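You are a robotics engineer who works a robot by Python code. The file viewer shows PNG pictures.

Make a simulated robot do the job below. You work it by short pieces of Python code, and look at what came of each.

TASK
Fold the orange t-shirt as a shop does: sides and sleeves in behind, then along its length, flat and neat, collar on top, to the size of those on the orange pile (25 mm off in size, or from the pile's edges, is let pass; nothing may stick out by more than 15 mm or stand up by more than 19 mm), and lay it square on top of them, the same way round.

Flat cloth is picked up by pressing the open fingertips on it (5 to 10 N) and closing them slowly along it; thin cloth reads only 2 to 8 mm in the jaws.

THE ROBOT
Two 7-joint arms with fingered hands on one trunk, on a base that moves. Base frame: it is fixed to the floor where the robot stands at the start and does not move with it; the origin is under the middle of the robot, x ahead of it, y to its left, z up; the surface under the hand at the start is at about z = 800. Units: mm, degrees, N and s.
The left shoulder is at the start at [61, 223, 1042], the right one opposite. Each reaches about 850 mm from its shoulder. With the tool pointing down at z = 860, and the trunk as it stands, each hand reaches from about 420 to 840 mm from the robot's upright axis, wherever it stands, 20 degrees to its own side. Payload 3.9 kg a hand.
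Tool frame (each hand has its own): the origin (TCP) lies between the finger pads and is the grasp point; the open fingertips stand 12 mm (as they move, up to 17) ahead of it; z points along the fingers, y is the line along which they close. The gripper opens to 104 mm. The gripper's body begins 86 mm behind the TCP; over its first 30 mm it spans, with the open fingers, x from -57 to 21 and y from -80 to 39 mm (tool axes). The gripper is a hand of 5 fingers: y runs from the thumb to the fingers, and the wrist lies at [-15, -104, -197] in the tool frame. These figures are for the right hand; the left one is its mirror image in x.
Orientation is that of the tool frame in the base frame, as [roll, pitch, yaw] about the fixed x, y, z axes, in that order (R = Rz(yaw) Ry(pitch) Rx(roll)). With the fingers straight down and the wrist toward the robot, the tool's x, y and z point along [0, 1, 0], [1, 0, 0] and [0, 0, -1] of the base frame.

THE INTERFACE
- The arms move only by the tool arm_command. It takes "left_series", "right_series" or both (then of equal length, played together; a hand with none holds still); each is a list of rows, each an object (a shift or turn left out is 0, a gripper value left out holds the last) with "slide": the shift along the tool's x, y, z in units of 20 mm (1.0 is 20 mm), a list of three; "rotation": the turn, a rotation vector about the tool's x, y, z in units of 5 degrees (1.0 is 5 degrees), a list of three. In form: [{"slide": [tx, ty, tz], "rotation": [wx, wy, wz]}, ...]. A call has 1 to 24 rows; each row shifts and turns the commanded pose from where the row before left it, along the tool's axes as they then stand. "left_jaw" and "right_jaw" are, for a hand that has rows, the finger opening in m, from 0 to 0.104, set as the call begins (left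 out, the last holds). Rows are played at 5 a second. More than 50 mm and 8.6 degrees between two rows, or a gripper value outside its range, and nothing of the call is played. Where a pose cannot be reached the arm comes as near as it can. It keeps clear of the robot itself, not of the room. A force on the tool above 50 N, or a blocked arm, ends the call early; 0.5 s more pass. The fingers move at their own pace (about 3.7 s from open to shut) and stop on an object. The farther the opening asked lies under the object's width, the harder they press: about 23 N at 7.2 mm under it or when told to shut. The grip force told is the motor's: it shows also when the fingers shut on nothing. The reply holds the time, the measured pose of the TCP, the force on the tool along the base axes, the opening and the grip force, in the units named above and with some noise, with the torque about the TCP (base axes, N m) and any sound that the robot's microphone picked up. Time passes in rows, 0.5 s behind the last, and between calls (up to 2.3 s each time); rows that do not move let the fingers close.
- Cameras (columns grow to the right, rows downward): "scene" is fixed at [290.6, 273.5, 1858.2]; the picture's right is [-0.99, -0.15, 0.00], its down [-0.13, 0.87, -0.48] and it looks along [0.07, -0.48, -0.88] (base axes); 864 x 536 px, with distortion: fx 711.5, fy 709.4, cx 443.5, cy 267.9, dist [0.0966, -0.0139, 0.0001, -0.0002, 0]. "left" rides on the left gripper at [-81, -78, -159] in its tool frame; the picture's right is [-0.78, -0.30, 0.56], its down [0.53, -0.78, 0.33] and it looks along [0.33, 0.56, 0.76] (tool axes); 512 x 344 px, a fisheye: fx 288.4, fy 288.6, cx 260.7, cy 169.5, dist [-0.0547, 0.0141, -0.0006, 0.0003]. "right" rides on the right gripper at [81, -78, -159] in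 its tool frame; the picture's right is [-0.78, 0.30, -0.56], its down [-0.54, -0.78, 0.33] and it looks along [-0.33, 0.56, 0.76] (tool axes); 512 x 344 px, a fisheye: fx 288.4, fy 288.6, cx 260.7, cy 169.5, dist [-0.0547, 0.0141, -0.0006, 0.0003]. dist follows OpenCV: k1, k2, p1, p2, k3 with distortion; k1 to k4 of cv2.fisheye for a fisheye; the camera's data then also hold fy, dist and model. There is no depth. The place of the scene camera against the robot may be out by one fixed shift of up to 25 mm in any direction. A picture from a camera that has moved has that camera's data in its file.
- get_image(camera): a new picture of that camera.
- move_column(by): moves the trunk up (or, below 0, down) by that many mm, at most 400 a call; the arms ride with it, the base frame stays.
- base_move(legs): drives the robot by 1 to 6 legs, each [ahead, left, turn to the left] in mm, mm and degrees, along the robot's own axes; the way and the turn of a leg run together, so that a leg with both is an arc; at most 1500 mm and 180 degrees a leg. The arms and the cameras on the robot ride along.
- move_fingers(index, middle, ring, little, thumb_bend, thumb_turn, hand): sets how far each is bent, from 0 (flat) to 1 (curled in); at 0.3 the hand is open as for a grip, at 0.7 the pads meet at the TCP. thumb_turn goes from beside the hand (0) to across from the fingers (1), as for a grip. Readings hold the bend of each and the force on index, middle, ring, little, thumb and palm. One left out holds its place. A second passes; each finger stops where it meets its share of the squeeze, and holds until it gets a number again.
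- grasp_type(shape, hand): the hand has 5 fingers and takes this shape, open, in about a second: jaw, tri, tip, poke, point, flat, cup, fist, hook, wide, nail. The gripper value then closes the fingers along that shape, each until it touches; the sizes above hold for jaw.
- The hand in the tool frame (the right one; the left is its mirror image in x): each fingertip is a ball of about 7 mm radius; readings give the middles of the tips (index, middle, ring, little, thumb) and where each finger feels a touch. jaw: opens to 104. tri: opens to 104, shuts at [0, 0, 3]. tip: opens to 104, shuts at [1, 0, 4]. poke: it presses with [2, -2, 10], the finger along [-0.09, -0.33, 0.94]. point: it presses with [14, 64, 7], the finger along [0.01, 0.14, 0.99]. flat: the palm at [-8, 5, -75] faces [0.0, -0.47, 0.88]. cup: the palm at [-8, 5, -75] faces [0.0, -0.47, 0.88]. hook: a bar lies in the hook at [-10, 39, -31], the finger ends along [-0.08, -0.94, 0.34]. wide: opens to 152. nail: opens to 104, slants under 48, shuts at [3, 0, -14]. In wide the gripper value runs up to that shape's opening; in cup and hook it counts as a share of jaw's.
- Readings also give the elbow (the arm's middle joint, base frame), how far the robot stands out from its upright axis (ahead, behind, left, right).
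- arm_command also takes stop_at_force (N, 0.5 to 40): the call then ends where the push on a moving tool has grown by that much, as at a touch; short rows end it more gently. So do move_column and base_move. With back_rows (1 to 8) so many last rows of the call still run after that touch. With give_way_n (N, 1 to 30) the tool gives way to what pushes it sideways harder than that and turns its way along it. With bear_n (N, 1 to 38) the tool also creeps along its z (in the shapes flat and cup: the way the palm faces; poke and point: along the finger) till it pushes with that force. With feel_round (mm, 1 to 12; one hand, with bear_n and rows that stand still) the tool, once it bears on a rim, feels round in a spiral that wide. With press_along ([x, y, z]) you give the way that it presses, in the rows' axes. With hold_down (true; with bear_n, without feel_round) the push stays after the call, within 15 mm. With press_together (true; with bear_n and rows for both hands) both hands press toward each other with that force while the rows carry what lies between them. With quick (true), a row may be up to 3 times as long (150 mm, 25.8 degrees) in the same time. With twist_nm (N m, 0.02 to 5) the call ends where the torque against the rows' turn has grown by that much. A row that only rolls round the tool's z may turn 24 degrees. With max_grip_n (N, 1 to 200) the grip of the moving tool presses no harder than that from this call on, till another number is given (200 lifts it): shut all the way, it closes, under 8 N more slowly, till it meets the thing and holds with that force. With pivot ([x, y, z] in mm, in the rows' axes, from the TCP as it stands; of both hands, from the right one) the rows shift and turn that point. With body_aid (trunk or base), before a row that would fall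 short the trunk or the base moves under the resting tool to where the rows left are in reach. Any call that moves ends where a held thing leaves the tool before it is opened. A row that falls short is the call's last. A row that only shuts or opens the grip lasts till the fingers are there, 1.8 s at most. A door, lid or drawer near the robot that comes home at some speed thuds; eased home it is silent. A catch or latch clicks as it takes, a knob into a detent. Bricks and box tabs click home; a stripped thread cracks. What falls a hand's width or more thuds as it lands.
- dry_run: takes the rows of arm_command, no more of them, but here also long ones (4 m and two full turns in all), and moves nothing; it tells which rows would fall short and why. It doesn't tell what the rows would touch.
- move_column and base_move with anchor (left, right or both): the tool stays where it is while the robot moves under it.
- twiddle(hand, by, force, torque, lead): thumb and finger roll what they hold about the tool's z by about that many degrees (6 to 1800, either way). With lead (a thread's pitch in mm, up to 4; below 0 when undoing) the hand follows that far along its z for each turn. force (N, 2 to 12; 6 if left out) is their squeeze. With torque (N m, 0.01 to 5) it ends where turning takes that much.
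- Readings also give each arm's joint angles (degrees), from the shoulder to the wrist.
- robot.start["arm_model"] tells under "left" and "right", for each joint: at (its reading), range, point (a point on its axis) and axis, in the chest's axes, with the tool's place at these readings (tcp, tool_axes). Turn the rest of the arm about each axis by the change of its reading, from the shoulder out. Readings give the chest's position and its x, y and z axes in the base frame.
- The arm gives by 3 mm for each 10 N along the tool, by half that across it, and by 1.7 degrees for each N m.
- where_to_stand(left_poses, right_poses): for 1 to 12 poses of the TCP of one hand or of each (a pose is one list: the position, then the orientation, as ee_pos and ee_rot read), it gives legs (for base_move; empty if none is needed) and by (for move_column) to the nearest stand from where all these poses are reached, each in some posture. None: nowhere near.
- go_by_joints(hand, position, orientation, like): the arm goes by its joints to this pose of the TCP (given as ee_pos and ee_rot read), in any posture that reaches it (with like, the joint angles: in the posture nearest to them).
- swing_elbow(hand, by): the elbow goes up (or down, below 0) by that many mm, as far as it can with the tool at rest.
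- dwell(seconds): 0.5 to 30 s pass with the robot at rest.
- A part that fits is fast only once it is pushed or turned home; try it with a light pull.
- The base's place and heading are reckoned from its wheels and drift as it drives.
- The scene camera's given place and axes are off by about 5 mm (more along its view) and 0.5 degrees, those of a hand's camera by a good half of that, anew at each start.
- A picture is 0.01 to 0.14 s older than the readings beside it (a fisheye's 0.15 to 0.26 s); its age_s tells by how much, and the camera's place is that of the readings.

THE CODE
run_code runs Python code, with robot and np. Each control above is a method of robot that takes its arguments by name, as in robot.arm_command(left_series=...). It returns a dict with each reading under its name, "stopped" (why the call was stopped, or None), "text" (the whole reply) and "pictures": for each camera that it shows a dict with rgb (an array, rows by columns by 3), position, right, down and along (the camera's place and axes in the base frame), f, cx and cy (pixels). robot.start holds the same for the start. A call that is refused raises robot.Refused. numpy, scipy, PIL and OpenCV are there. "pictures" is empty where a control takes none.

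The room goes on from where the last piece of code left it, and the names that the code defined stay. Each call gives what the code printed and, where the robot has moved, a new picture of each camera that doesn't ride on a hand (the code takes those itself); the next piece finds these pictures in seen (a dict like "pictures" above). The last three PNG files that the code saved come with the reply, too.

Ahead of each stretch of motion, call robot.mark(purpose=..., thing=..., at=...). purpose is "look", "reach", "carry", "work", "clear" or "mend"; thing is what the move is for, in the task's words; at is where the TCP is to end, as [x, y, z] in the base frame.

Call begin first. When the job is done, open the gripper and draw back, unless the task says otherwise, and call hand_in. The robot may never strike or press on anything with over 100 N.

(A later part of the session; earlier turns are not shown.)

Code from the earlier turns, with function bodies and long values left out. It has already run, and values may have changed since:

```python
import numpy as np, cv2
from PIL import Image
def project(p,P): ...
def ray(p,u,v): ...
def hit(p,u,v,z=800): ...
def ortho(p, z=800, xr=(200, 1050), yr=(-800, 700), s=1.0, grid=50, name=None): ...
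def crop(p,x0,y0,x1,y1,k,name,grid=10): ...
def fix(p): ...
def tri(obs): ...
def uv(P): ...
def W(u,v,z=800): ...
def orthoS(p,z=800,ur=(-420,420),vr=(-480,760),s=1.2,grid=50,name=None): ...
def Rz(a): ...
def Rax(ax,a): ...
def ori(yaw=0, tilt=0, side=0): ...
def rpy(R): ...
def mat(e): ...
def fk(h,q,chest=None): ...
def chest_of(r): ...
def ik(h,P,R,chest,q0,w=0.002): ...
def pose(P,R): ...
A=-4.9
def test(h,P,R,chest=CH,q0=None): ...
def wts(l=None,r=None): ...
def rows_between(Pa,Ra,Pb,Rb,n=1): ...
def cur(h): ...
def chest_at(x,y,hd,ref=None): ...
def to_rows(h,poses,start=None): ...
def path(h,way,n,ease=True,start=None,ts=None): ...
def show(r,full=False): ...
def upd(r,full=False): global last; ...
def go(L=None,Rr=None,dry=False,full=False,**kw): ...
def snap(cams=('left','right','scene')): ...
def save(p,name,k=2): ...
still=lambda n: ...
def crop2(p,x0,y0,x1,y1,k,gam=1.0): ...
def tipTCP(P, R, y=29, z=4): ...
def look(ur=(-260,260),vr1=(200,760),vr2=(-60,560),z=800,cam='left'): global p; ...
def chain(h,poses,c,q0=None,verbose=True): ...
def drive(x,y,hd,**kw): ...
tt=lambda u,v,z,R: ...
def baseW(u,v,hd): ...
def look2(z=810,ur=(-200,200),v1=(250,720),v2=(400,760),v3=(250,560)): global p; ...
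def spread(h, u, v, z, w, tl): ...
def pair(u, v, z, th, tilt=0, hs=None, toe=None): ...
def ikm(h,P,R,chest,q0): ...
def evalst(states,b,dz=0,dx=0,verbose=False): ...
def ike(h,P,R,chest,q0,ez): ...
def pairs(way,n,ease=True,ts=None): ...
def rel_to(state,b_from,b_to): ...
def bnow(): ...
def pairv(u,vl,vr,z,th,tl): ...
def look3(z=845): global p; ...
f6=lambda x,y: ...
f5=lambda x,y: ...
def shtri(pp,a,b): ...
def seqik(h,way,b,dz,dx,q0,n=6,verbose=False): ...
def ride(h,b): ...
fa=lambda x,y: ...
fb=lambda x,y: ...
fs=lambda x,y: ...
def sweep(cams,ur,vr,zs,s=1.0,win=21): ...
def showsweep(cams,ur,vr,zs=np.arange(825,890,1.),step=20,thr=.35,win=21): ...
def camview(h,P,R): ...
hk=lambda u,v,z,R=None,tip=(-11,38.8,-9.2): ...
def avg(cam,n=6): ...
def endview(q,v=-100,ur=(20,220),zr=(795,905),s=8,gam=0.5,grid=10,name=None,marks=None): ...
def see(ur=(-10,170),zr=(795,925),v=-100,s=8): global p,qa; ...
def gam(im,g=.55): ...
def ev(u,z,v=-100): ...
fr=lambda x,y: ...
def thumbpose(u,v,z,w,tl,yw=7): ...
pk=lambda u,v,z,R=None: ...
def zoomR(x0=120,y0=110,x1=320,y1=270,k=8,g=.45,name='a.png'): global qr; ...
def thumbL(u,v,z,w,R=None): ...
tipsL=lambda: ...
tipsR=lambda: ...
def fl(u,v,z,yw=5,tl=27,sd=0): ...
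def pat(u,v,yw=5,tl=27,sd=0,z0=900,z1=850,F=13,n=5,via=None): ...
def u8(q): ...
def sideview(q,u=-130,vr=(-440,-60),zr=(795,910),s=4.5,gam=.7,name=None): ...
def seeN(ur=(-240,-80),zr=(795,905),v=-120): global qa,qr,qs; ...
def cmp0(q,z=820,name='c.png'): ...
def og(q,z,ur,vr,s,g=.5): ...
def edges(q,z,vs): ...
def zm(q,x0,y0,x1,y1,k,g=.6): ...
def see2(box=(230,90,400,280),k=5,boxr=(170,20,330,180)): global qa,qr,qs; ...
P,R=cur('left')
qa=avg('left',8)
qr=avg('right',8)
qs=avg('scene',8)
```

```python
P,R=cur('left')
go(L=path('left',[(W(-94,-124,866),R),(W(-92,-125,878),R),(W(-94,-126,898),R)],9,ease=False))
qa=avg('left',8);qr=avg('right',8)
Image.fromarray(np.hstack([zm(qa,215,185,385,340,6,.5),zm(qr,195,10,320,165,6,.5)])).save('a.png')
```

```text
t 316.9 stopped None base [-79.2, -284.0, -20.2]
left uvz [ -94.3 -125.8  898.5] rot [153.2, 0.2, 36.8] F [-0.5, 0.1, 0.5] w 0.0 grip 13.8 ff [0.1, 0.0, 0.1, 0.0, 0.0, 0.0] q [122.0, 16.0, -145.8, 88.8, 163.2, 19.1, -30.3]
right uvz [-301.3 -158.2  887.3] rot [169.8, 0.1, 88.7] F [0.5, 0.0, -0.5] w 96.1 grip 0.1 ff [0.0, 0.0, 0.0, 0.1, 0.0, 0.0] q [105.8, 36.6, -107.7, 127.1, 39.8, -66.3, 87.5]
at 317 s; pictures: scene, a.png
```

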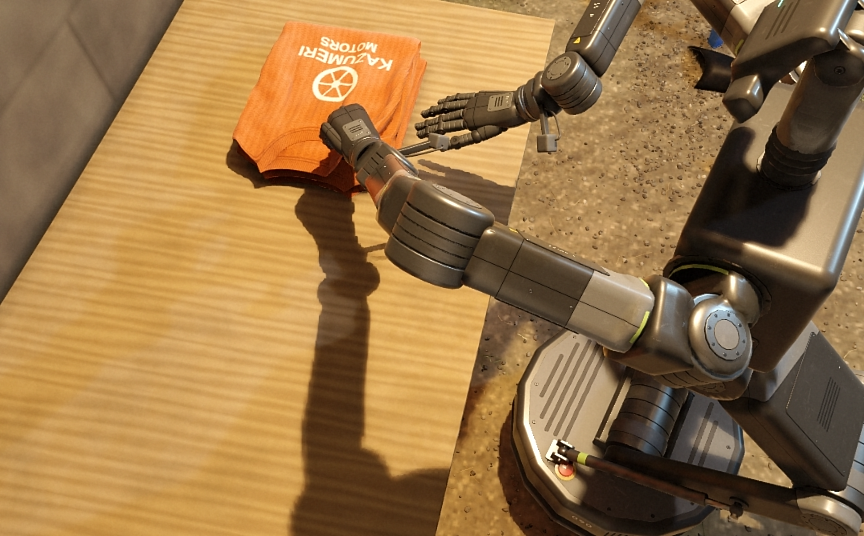

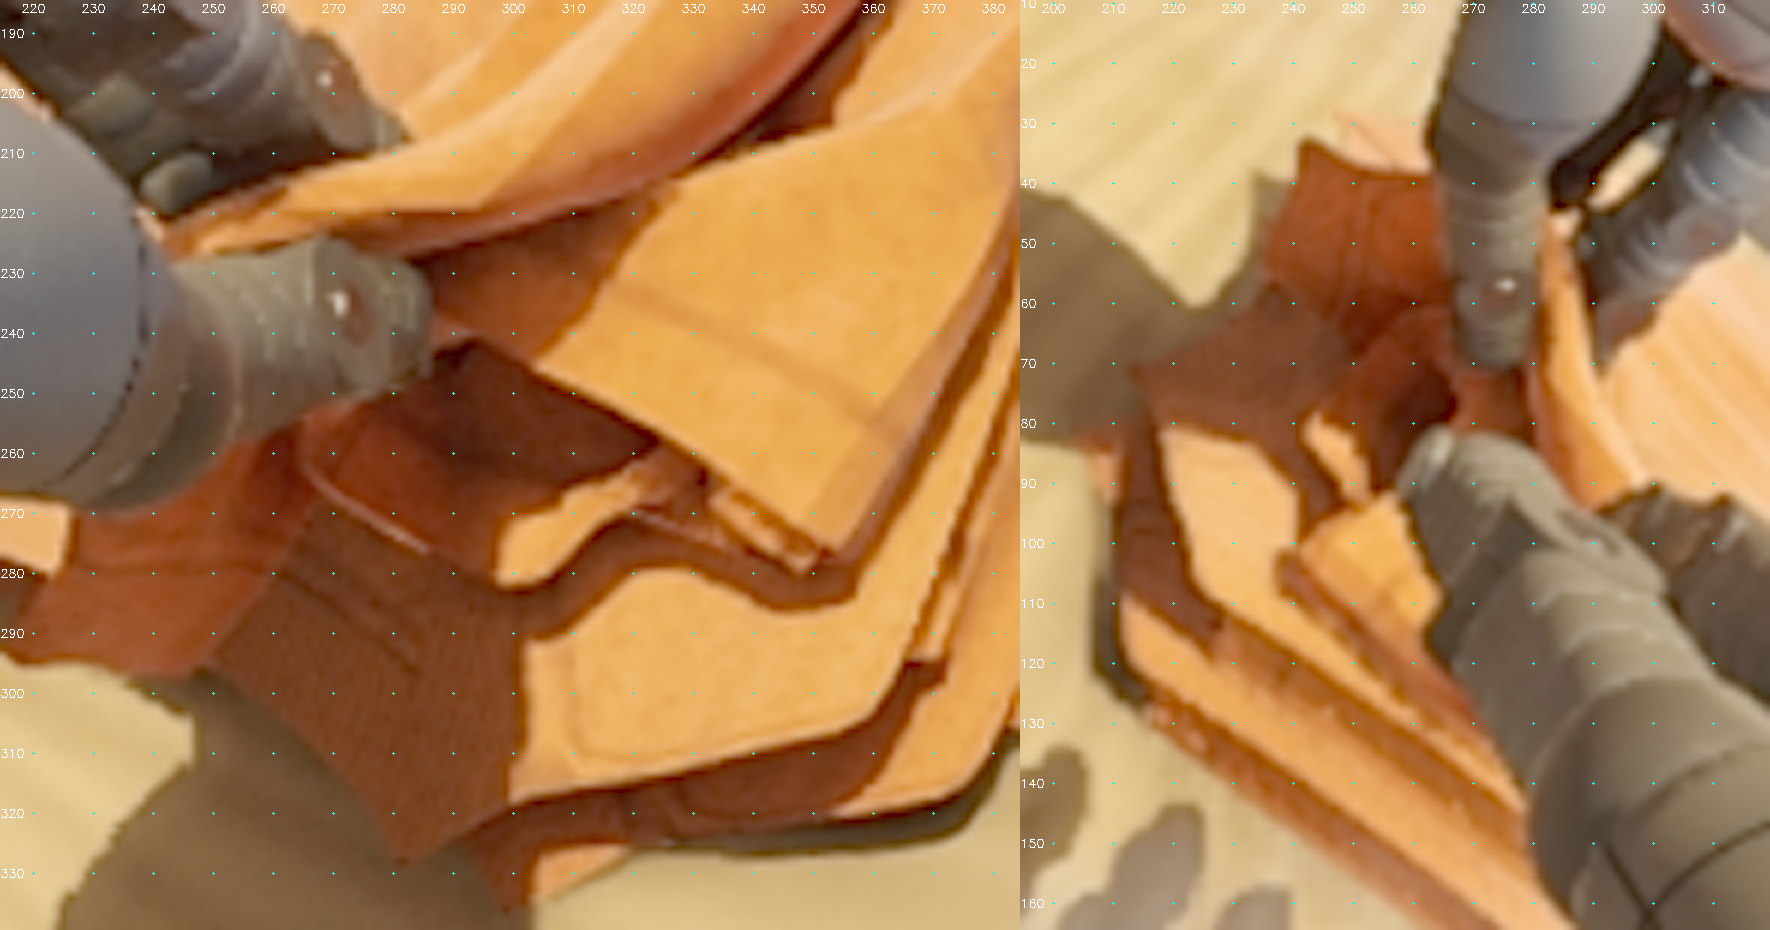

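```python
P,R=cur('left')
go(L=path('left',[(W(-93,-124,880),R),(W(-95,-123,865),R)],6))
qa=avg('left',8);qr=avg('right',8)
Image.fromarray(np.hstack([zm(qa,215,165,385,320,6,.5),zm(qr,195,10,320,165,6,.5)])).save('a.png')
```

```text
t 319.0 stopped None base [-79.2, -284.0, -20.2]
left uvz [ -94.9 -123.   864.8] rot [153.2, 0.2, 36.7] F [-0.5, 0.2, 0.9] w 0.0 grip 14.2 ff [0.1, 0.0, 0.0, 0.0, 0.0, 0.0] q [117.2, 16.5, -145.0, 87.6, 160.3, 21.4, -30.4]
right uvz [-301.3 -158.2  887.2] rot [169.8, 0.1, 88.7] F [0.5, 0.1, -0.4] w 96.1 grip 0.0 ff [0.0, 0.1, 0.0, 0.1, 0.0, 0.1] q [105.8, 36.6, -107.7, 127.1, 39.8, -66.3, 87.5]
at 319 s; pictures: scene, a.png
```

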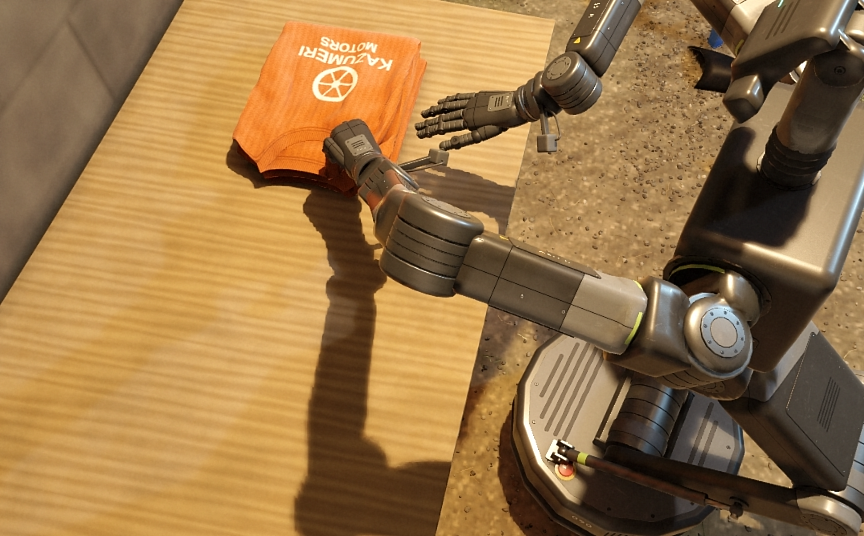

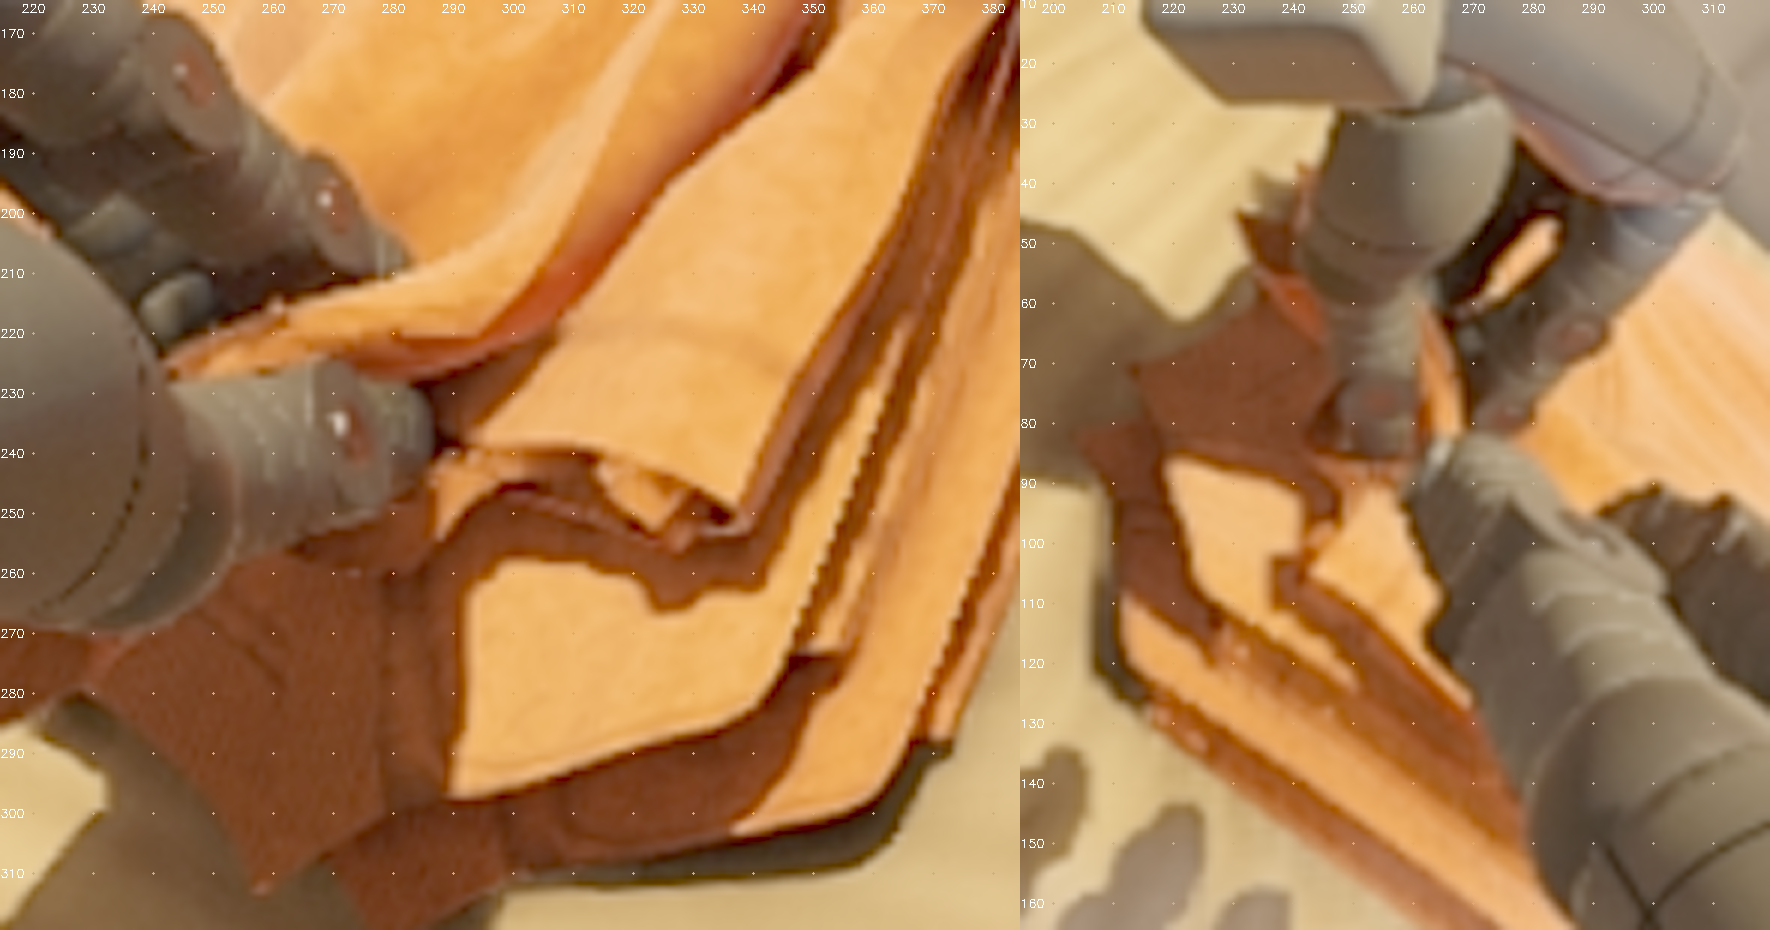

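```python
print(uv(tri([(qa,338,252),(qr,242,106)])[0]))
P,R=cur('left')
go(L=path('left',[(W(-98,-121,873),R)],7,ease=False),left_jaw=0.034)
print(tipsL())
qa=avg('left',8);qr=avg('right',8)
Image.fromarray(np.hstack([zm(qa,205,165,385,330,6,.5),zm(qr,195,10,320,175,6,.5)])).save('a.png')
```

```text
[-146.2 -120.3  845.3]
t 320.6 stopped None base [-79.2, -284.0, -20.2]
left uvz [ -97.7 -120.7  872.9] rot [153.2, 0.2, 36.8] F [-0.6, 0.4, 0.2] w 31.5 grip 0.0 ff [0.0, 0.0, 0.1, 0.0, 0.0, 0.0] q [118.8, 16.8, -145.5, 89.0, 161.0, 21.5, -30.5]
right uvz [-301.3 -158.2  887.2] rot [169.8, 0.1, 88.7] F [0.6, 0.0, -0.5] w 96.1 grip 0.0 ff [0.0, 0.0, 0.1, 0.0, 0.0, 0.0] q [105.8, 36.6, -107.7, 127.1, 39.8, -66.3, 87.5]
[array([ -86.7, -142.2,  879.7]), array([ -73.4, -131. ,  879.5]), array([ -62.3, -119.1,  883.2]), array([ -53.2, -105.7,  894.8]), array([-110.7, -105.6,  858.6])]
at 321 s; pictures: scene, a.png
```

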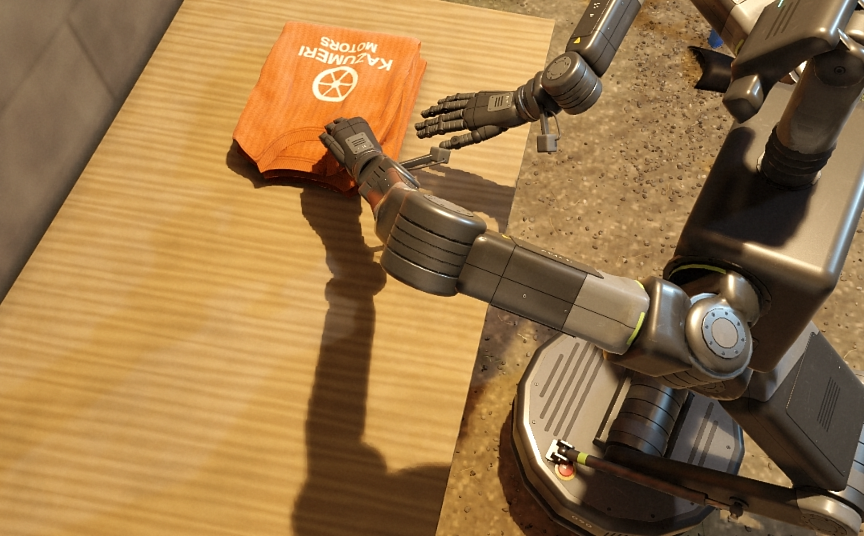

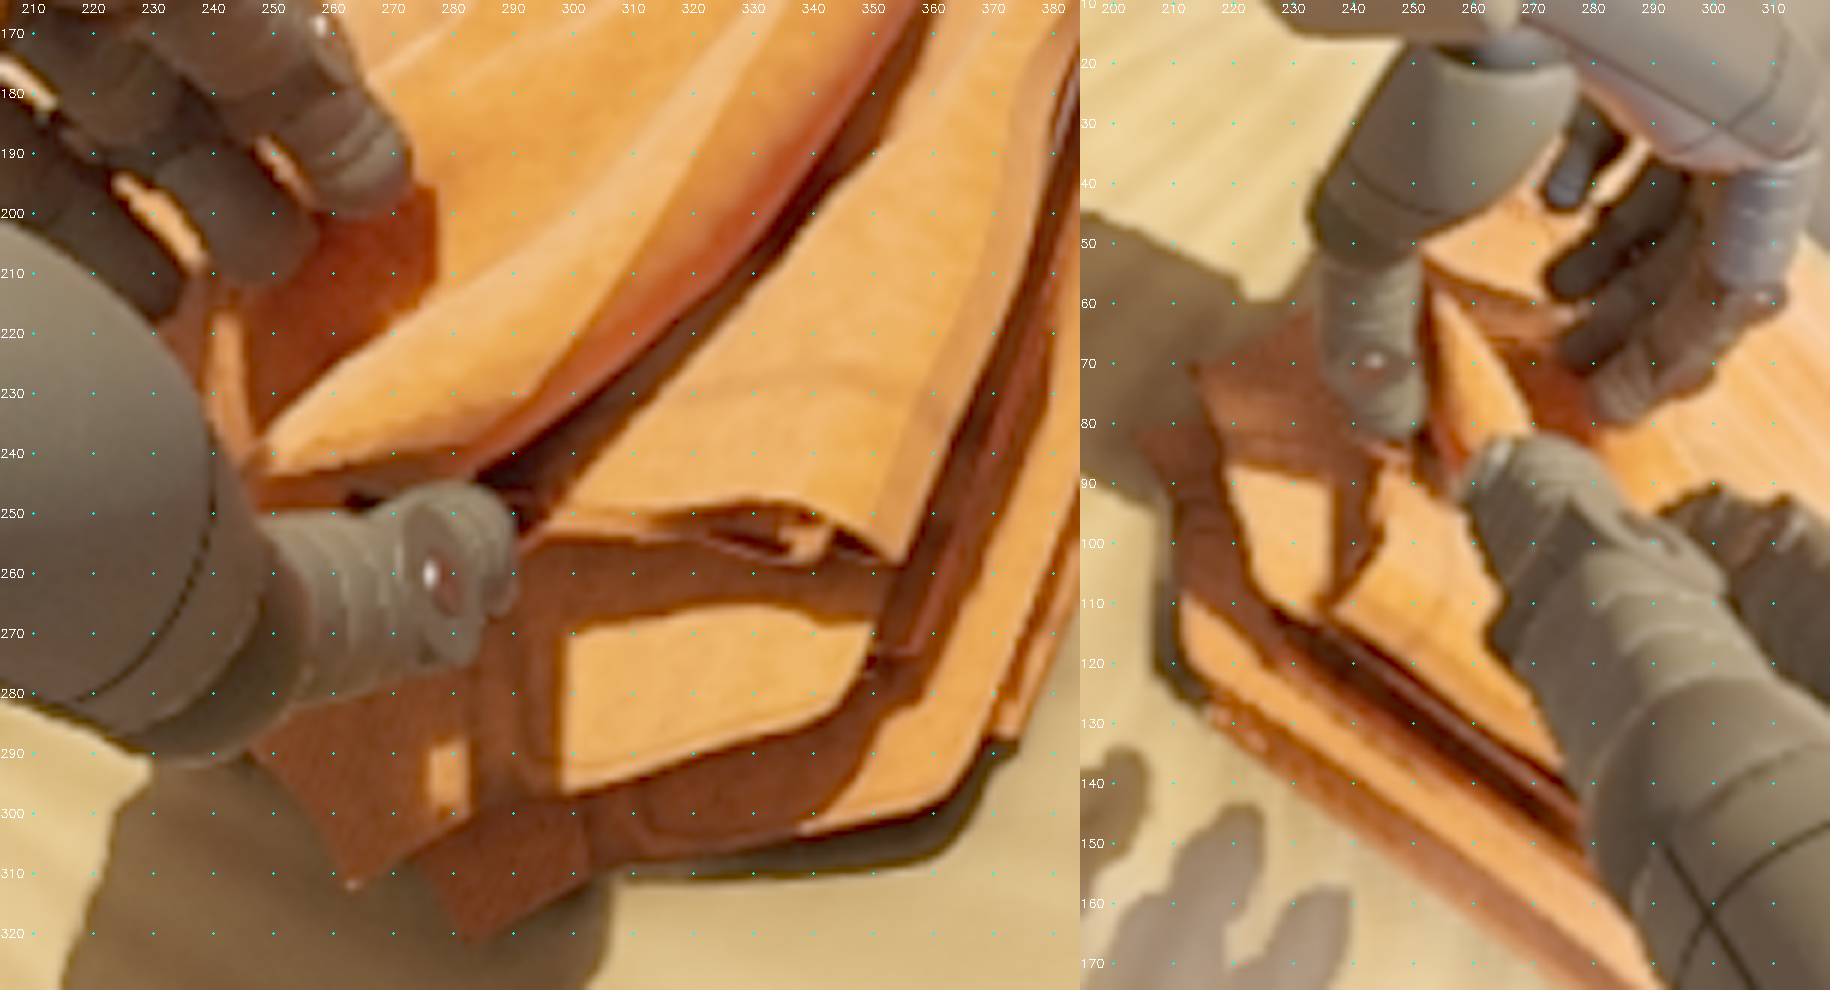

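```python
print(uv(tri([(qa,354,258),(qr,237,112)])[0]))
robot.mark(purpose='work',thing='near shoulder of the orange t-shirt (lay it back)',at=[float(x) for x in W(-140,-118,868)])
P,R=cur('left')
go(L=path('left',[(W(-97,-120,873),R)],7,ease=False),left_jaw=0.0,max_grip_n=14)
print(tipsL())
qa=avg('left',8);qr=avg('right',8)
Image.fromarray(np.hstack([zm(qa,205,165,385,330,6,.5),zm(qr,195,10,320,175,6,.5)])).save('a.png')
```

```text
[-151.8 -120.8  839. ]
t 323.9 stopped None base [-79.2, -284.0, -20.2]
left uvz [ -97.5 -120.5  873.2] rot [153.2, 0.2, 36.8] F [-0.7, 0.6, 0.4] w 0.0 grip 14.2 ff [0.0, 0.0, 0.0, 0.0, 0.0, 0.1] q [118.8, 16.8, -145.5, 89.0, 160.9, 21.4, -30.4]
right uvz [-301.2 -158.1  887.2] rot [169.8, 0.1, 88.7] F [0.6, 0.1, -0.6] w 96.1 grip 0.0 ff [0.0, 0.1, 0.0, 0.1, 0.0, 0.1] q [105.8, 36.6, -107.7, 127.1, 39.8, -66.3, 87.5]
[array([ -98.1, -131.4,  871.4]), array([ -84.7, -117.7,  869.7]), array([ -76.7, -101.6,  872.5]), array([-68.3, -88.2, 885. ]), array([-103. , -116.6,  864.7])]
at 324 s; pictures: scene, a.png
```

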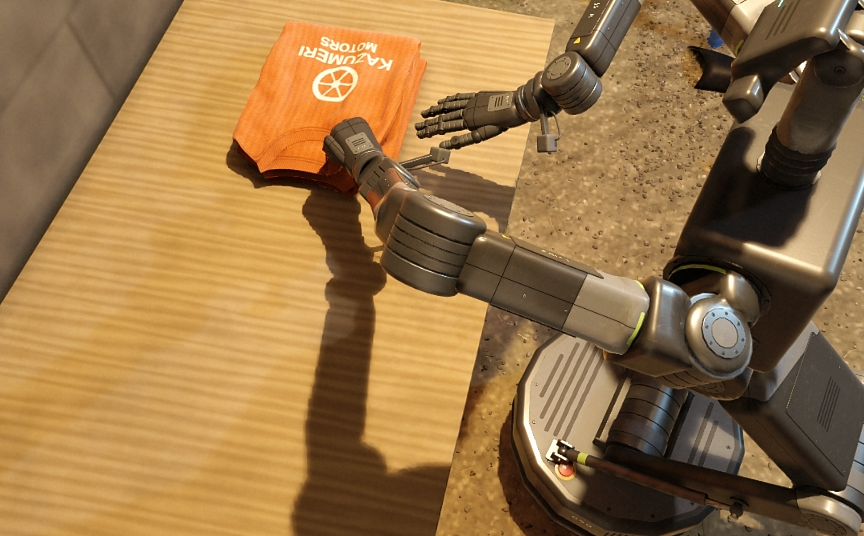

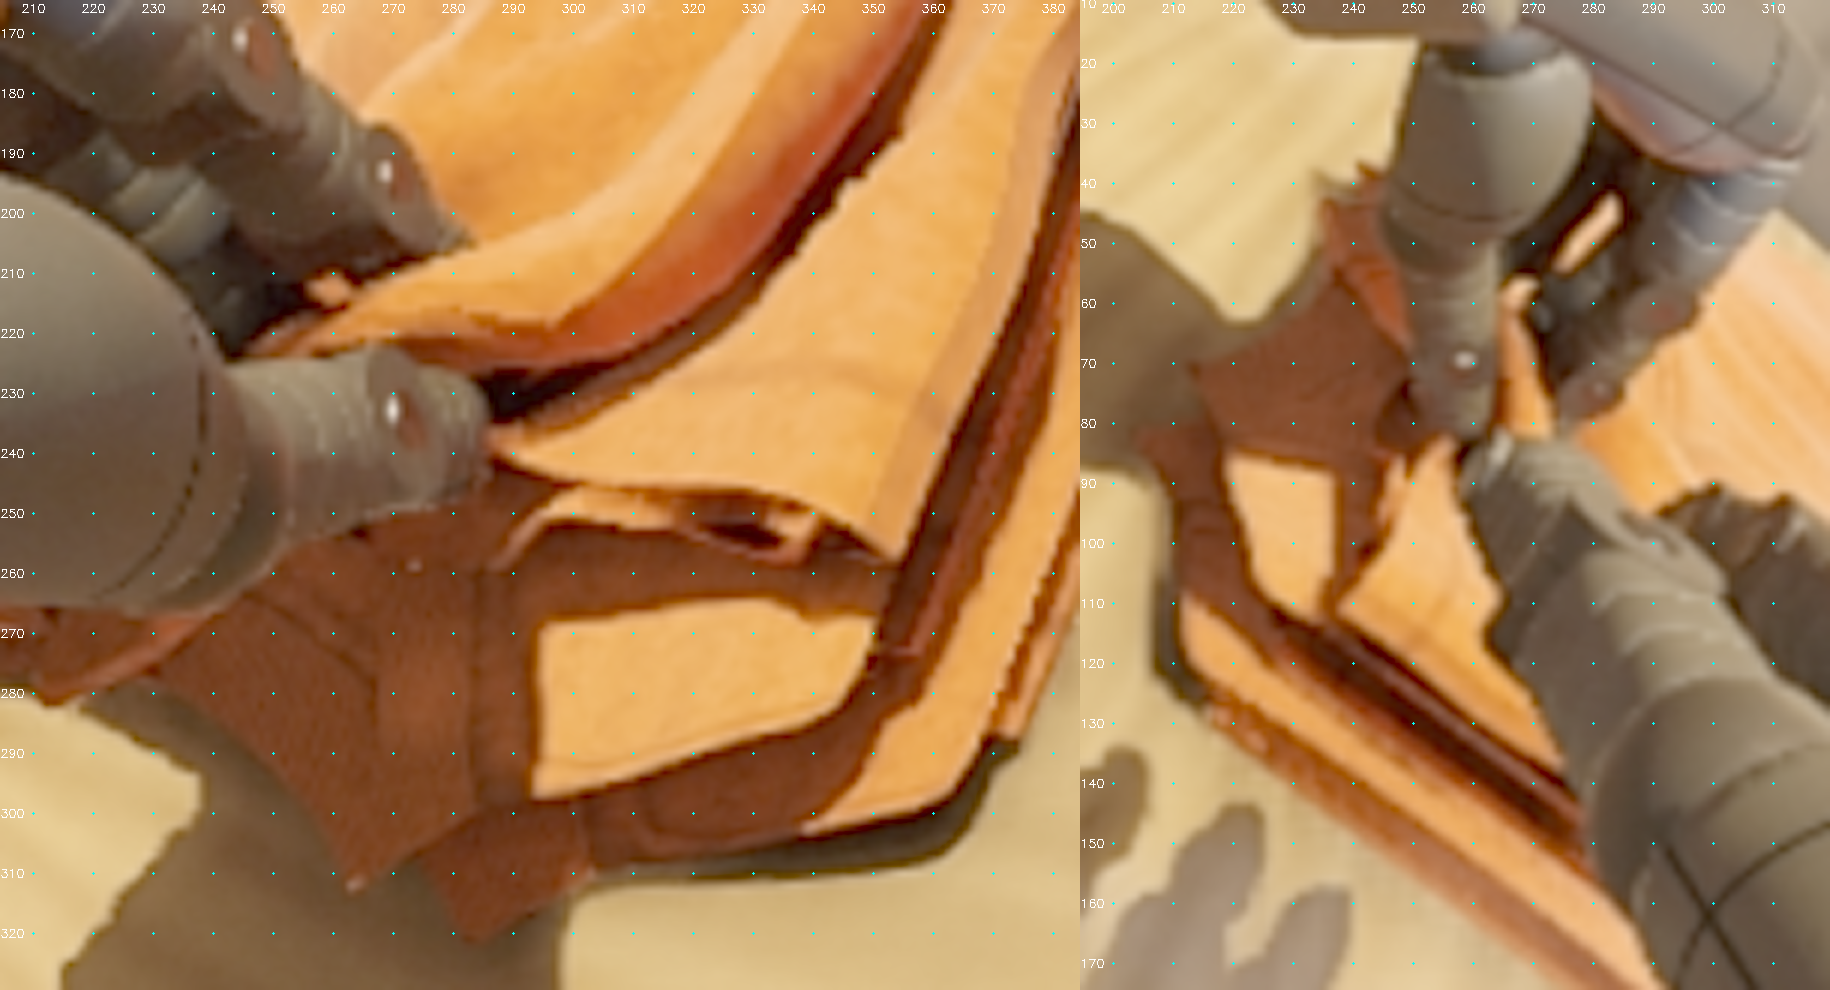

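```python
P,R=cur('left')
go(L=path('left',[(W(-106,-119,886),R)],4))
qa=avg('left',8);qr=avg('right',8)
Image.fromarray(np.hstack([zm(qa,205,165,385,330,6,.5),zm(qr,195,10,320,175,6,.5)])).save('a.png')
```

```text
t 325.3 stopped None base [-79.2, -284.0, -20.2]
left uvz [-105.4 -118.8  886.1] rot [153.2, 0.2, 36.8] F [-1.1, -0.2, 0.2] w 0.0 grip 14.2 ff [0.1, 0.0, 0.0, 0.1, 0.1, 0.0] q [121.6, 16.8, -146.5, 91.8, 162.5, 22.0, -30.5]
right uvz [-301.3 -158.2  887.2] rot [169.8, 0.1, 88.7] F [0.6, 0.2, -0.5] w 96.1 grip 0.0 ff [0.0, 0.0, 0.0, 0.0, 0.0, 0.0] q [105.8, 36.6, -107.7, 127.1, 39.8, -66.3, 87.5]
at 325 s; pictures: scene, a.png
```

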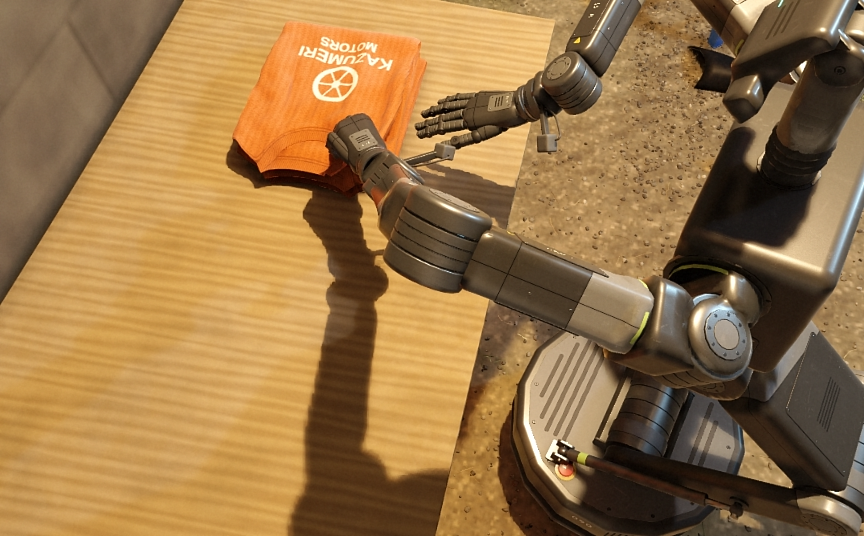

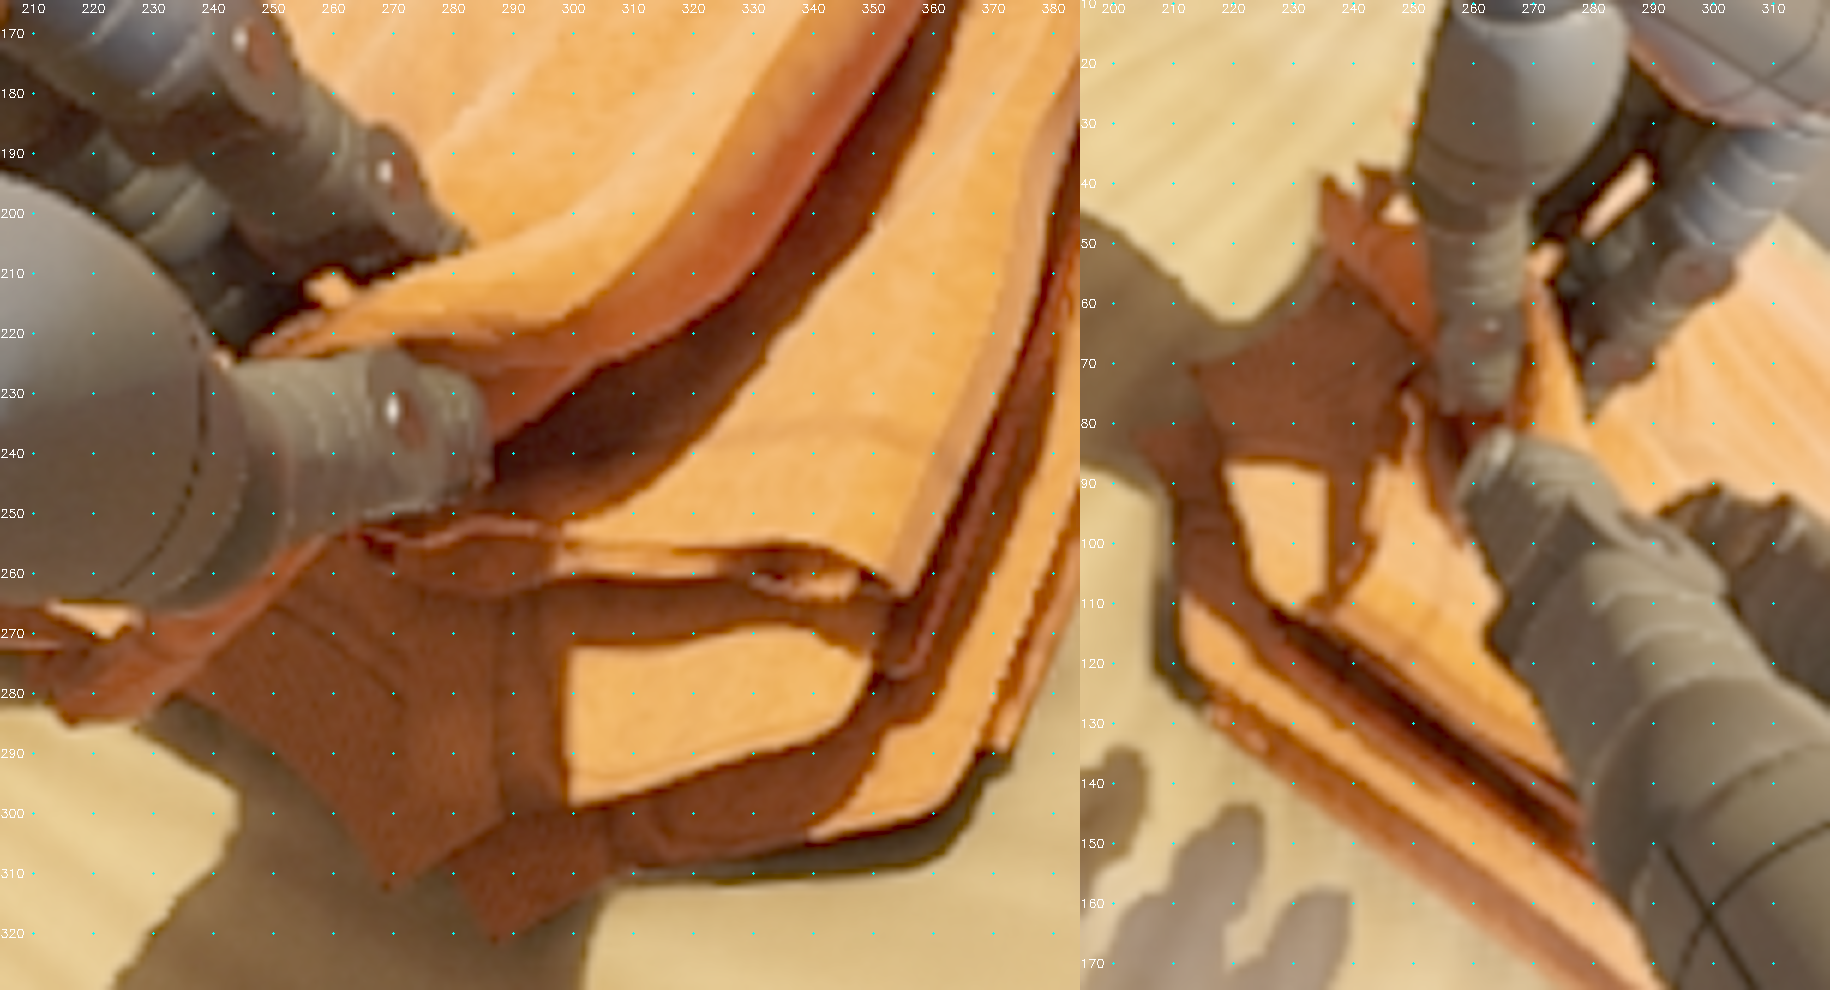

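```python
P,R=cur('left');R3=ori(A-50,33)
Lp=path('left',[(W(-126,-117,891),R),(W(-143,-114,884),R3),(W(-146,-113,872),R3)],8)
Rp=path('right',[fl(-195,-205,922,4,12)],8)
go(L=Lp,Rr=Rp,dry=True)
go(L=Lp,Rr=Rp)
print(tipsL())
qa=avg('left',8);qr=avg('right',8);qs=avg('scene',6)
Image.fromarray(np.hstack([zm(qa,185,150,365,330,5,.5),zm(qr,160,0,340,180,5,.5)])).save('a.png')
Image.fromarray(og(qs,852,(-200,160),(-430,-20),3,.7)).save('b.png')
```

```text
every row is in reach
left fingertips at the last pose, as now bent (base frame): [[494.0, -469.0, 871.0], [509.0, -457.0, 869.0], [519.0, -442.0, 872.0], [528.0, -429.0, 883.0], [492.0, -454.0, 862.0]]
right fingertips at the last pose, as now bent (base frame): [[428.0, -523.0, 925.0], [437.0, -545.0, 917.0], [429.0, -568.0, 925.0], [405.0, -590.0, 932.0], [385.0, -495.0, 939.0]]
t 327.6 stopped None base [-79.2, -284.0, -20.2]
left uvz [-146.1 -113.4  872.1] rot [146.7, 0.0, 35.2] F [-0.3, -0.7, 0.8] w 0.0 grip 14.1 ff [0.0, 0.1, 0.0, 0.0, 0.0, 0.0] q [116.9, 23.2, -142.5, 102.0, 157.2, 34.9, -36.3]
right uvz [-295.7 -202.6  881.4] rot [167.8, -0.1, 89.2] F [0.2, 0.0, -0.4] w 96.1 grip 0.1 ff [0.1, 0.1, 0.0, 0.0, 0.0, 0.0] q [105.3, 44.9, -110.0, 127.0, 36.0, -59.4, 83.1]
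[array([-148.5, -125.3,  871. ]), array([-133. , -111.3,  869.4]), array([-124.9,  -95.2,  871.5]), array([-117. ,  -81. ,  883.5]), array([-150.9, -110.1,  862.9])]
at 328 s; pictures: scene, a.png, b.png
```

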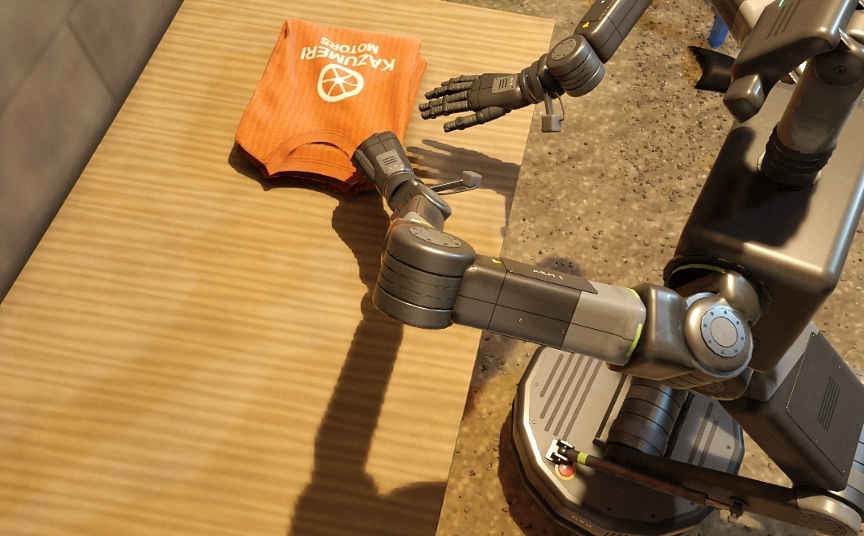

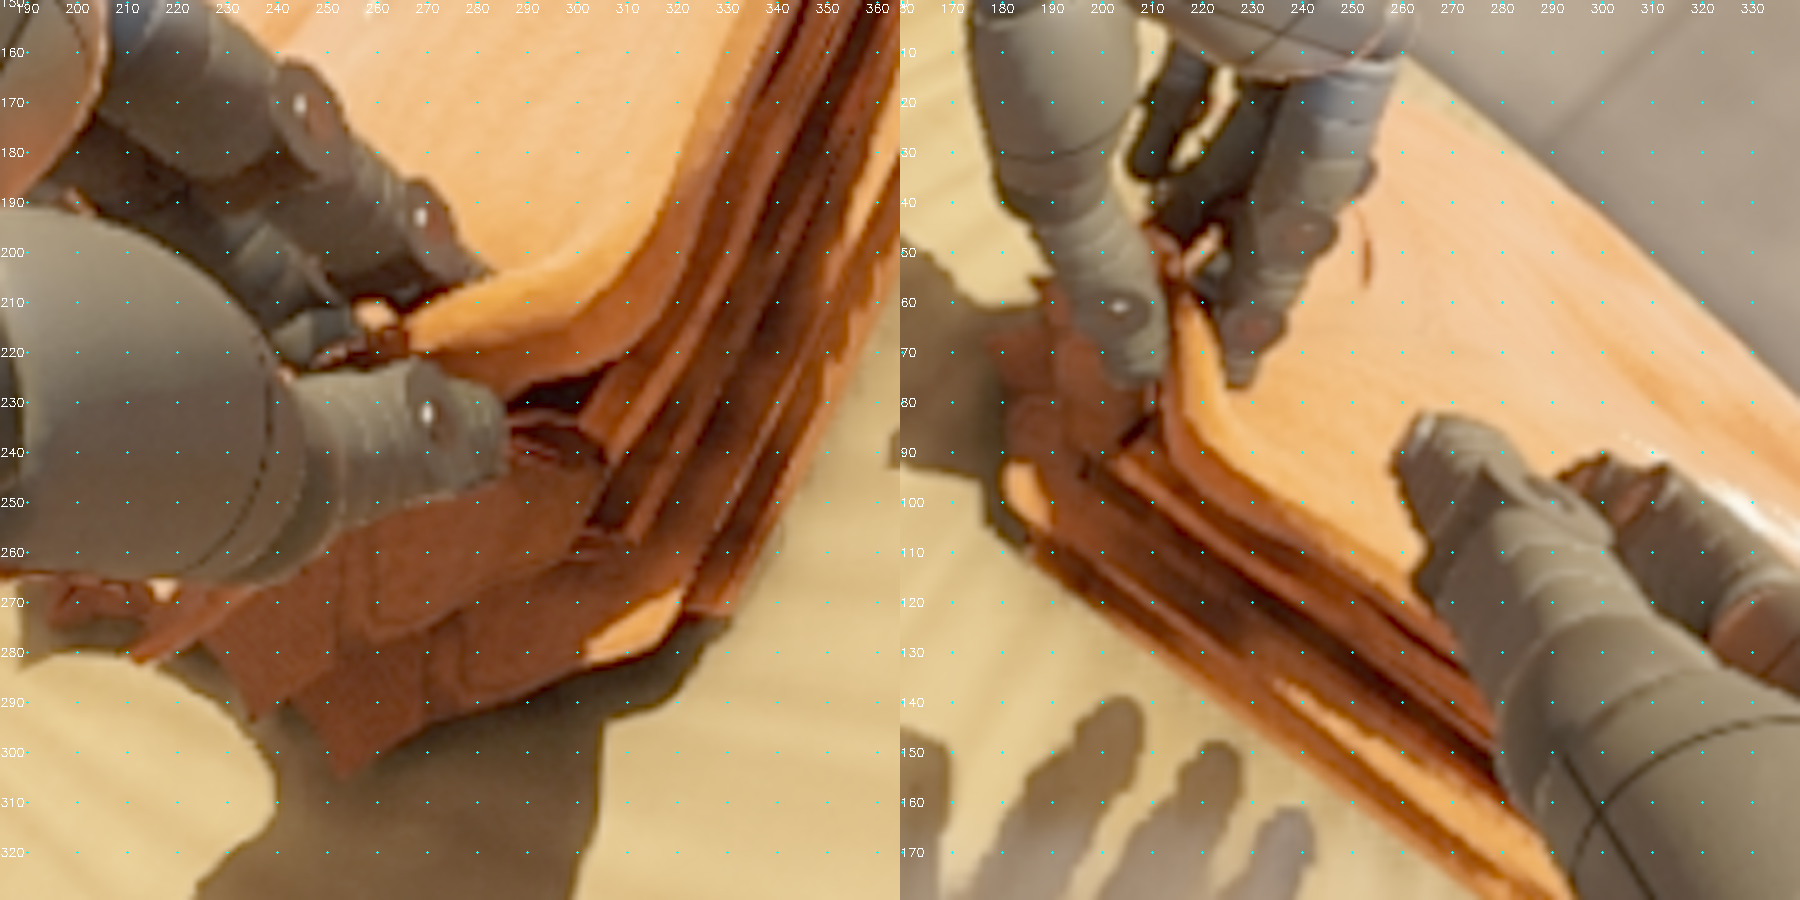

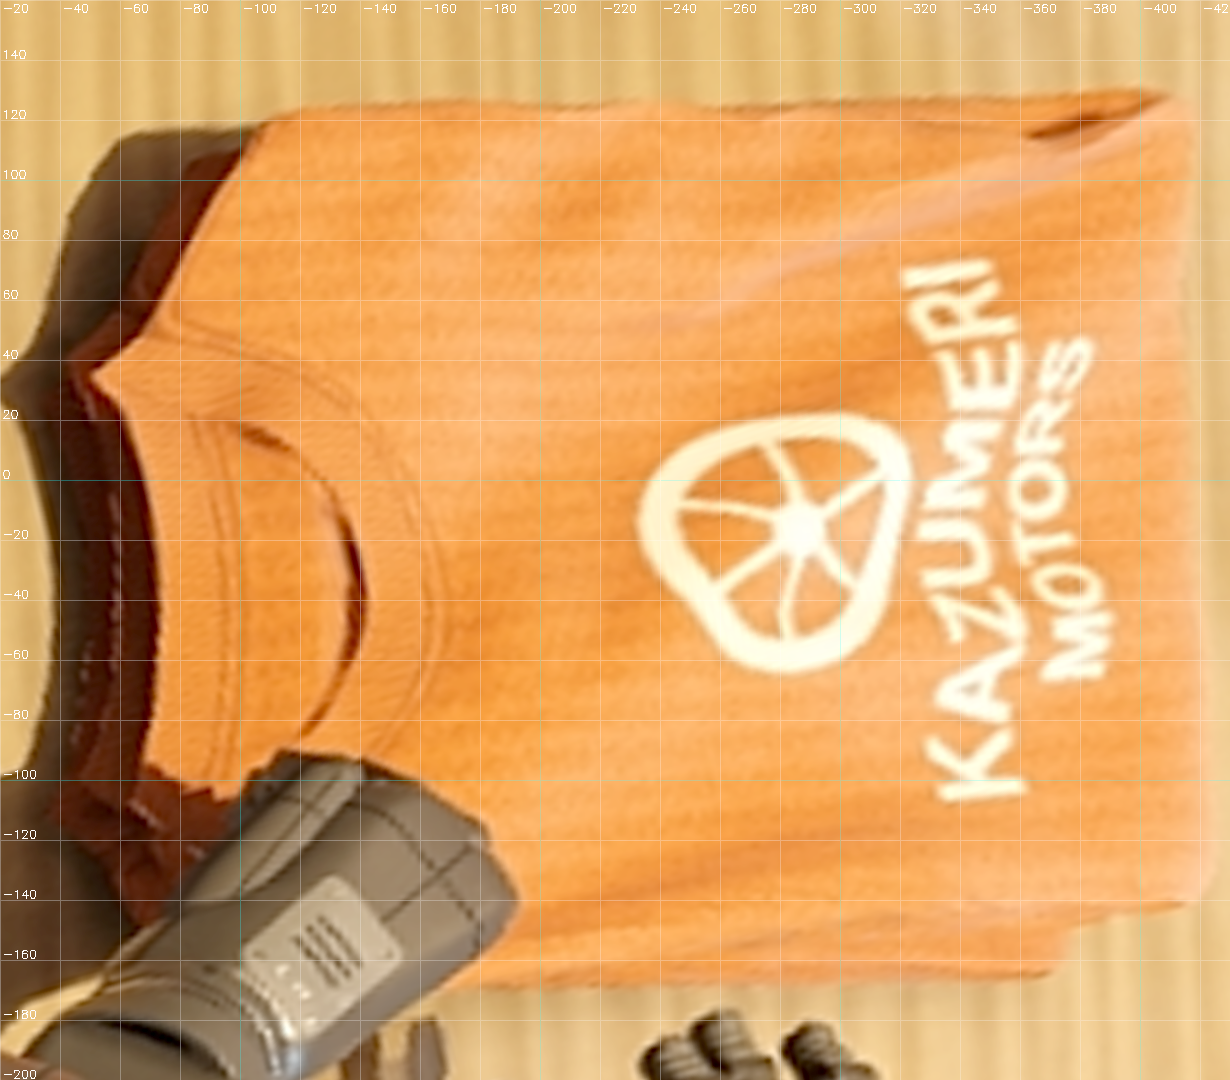

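```python
robot.mark(purpose='mend',thing='near shoulder of the orange t-shirt (ease the pull)',at=[float(x) for x in W(-129,-119,868)])
go(L=path('left',[(W(-129,-119,868),R3)],5))
qa=avg('left',8);qr=avg('right',8);qs=avg('scene',6)
Image.fromarray(np.hstack([crop2(u8(qa),130,0,430,344,3,0.9),crop2(u8(qr),140,0,440,344,3,0.9)])).save('a.png')
Image.fromarray(og(qs,852,(-200,160),(-430,-20),3,.9)).save('b.png')
```

```text
t 328.9 stopped None base [-79.2, -284.0, -20.2]
left uvz [-128.9 -118.3  868. ] rot [147.3, -0.2, 35.2] F [-0.8, 0.4, 0.5] w 0.0 grip 13.5 ff [0.1, 0.0, 0.1, 0.0, 0.0, 0.0] q [115.4, 22.3, -141.7, 97.3, 156.4, 31.6, -35.2]
right uvz [-295.1 -202.2  881.3] rot [167.9, -0.1, 89.2] F [0.2, 0.0, -0.3] w 96.1 grip 0.1 ff [0.1, 0.1, 0.1, 0.0, 0.1, 0.1] q [105.3, 44.7, -110.0, 126.9, 36.1, -59.4, 83.0]
at 329 s; pictures: scene, a.png, b.png
```

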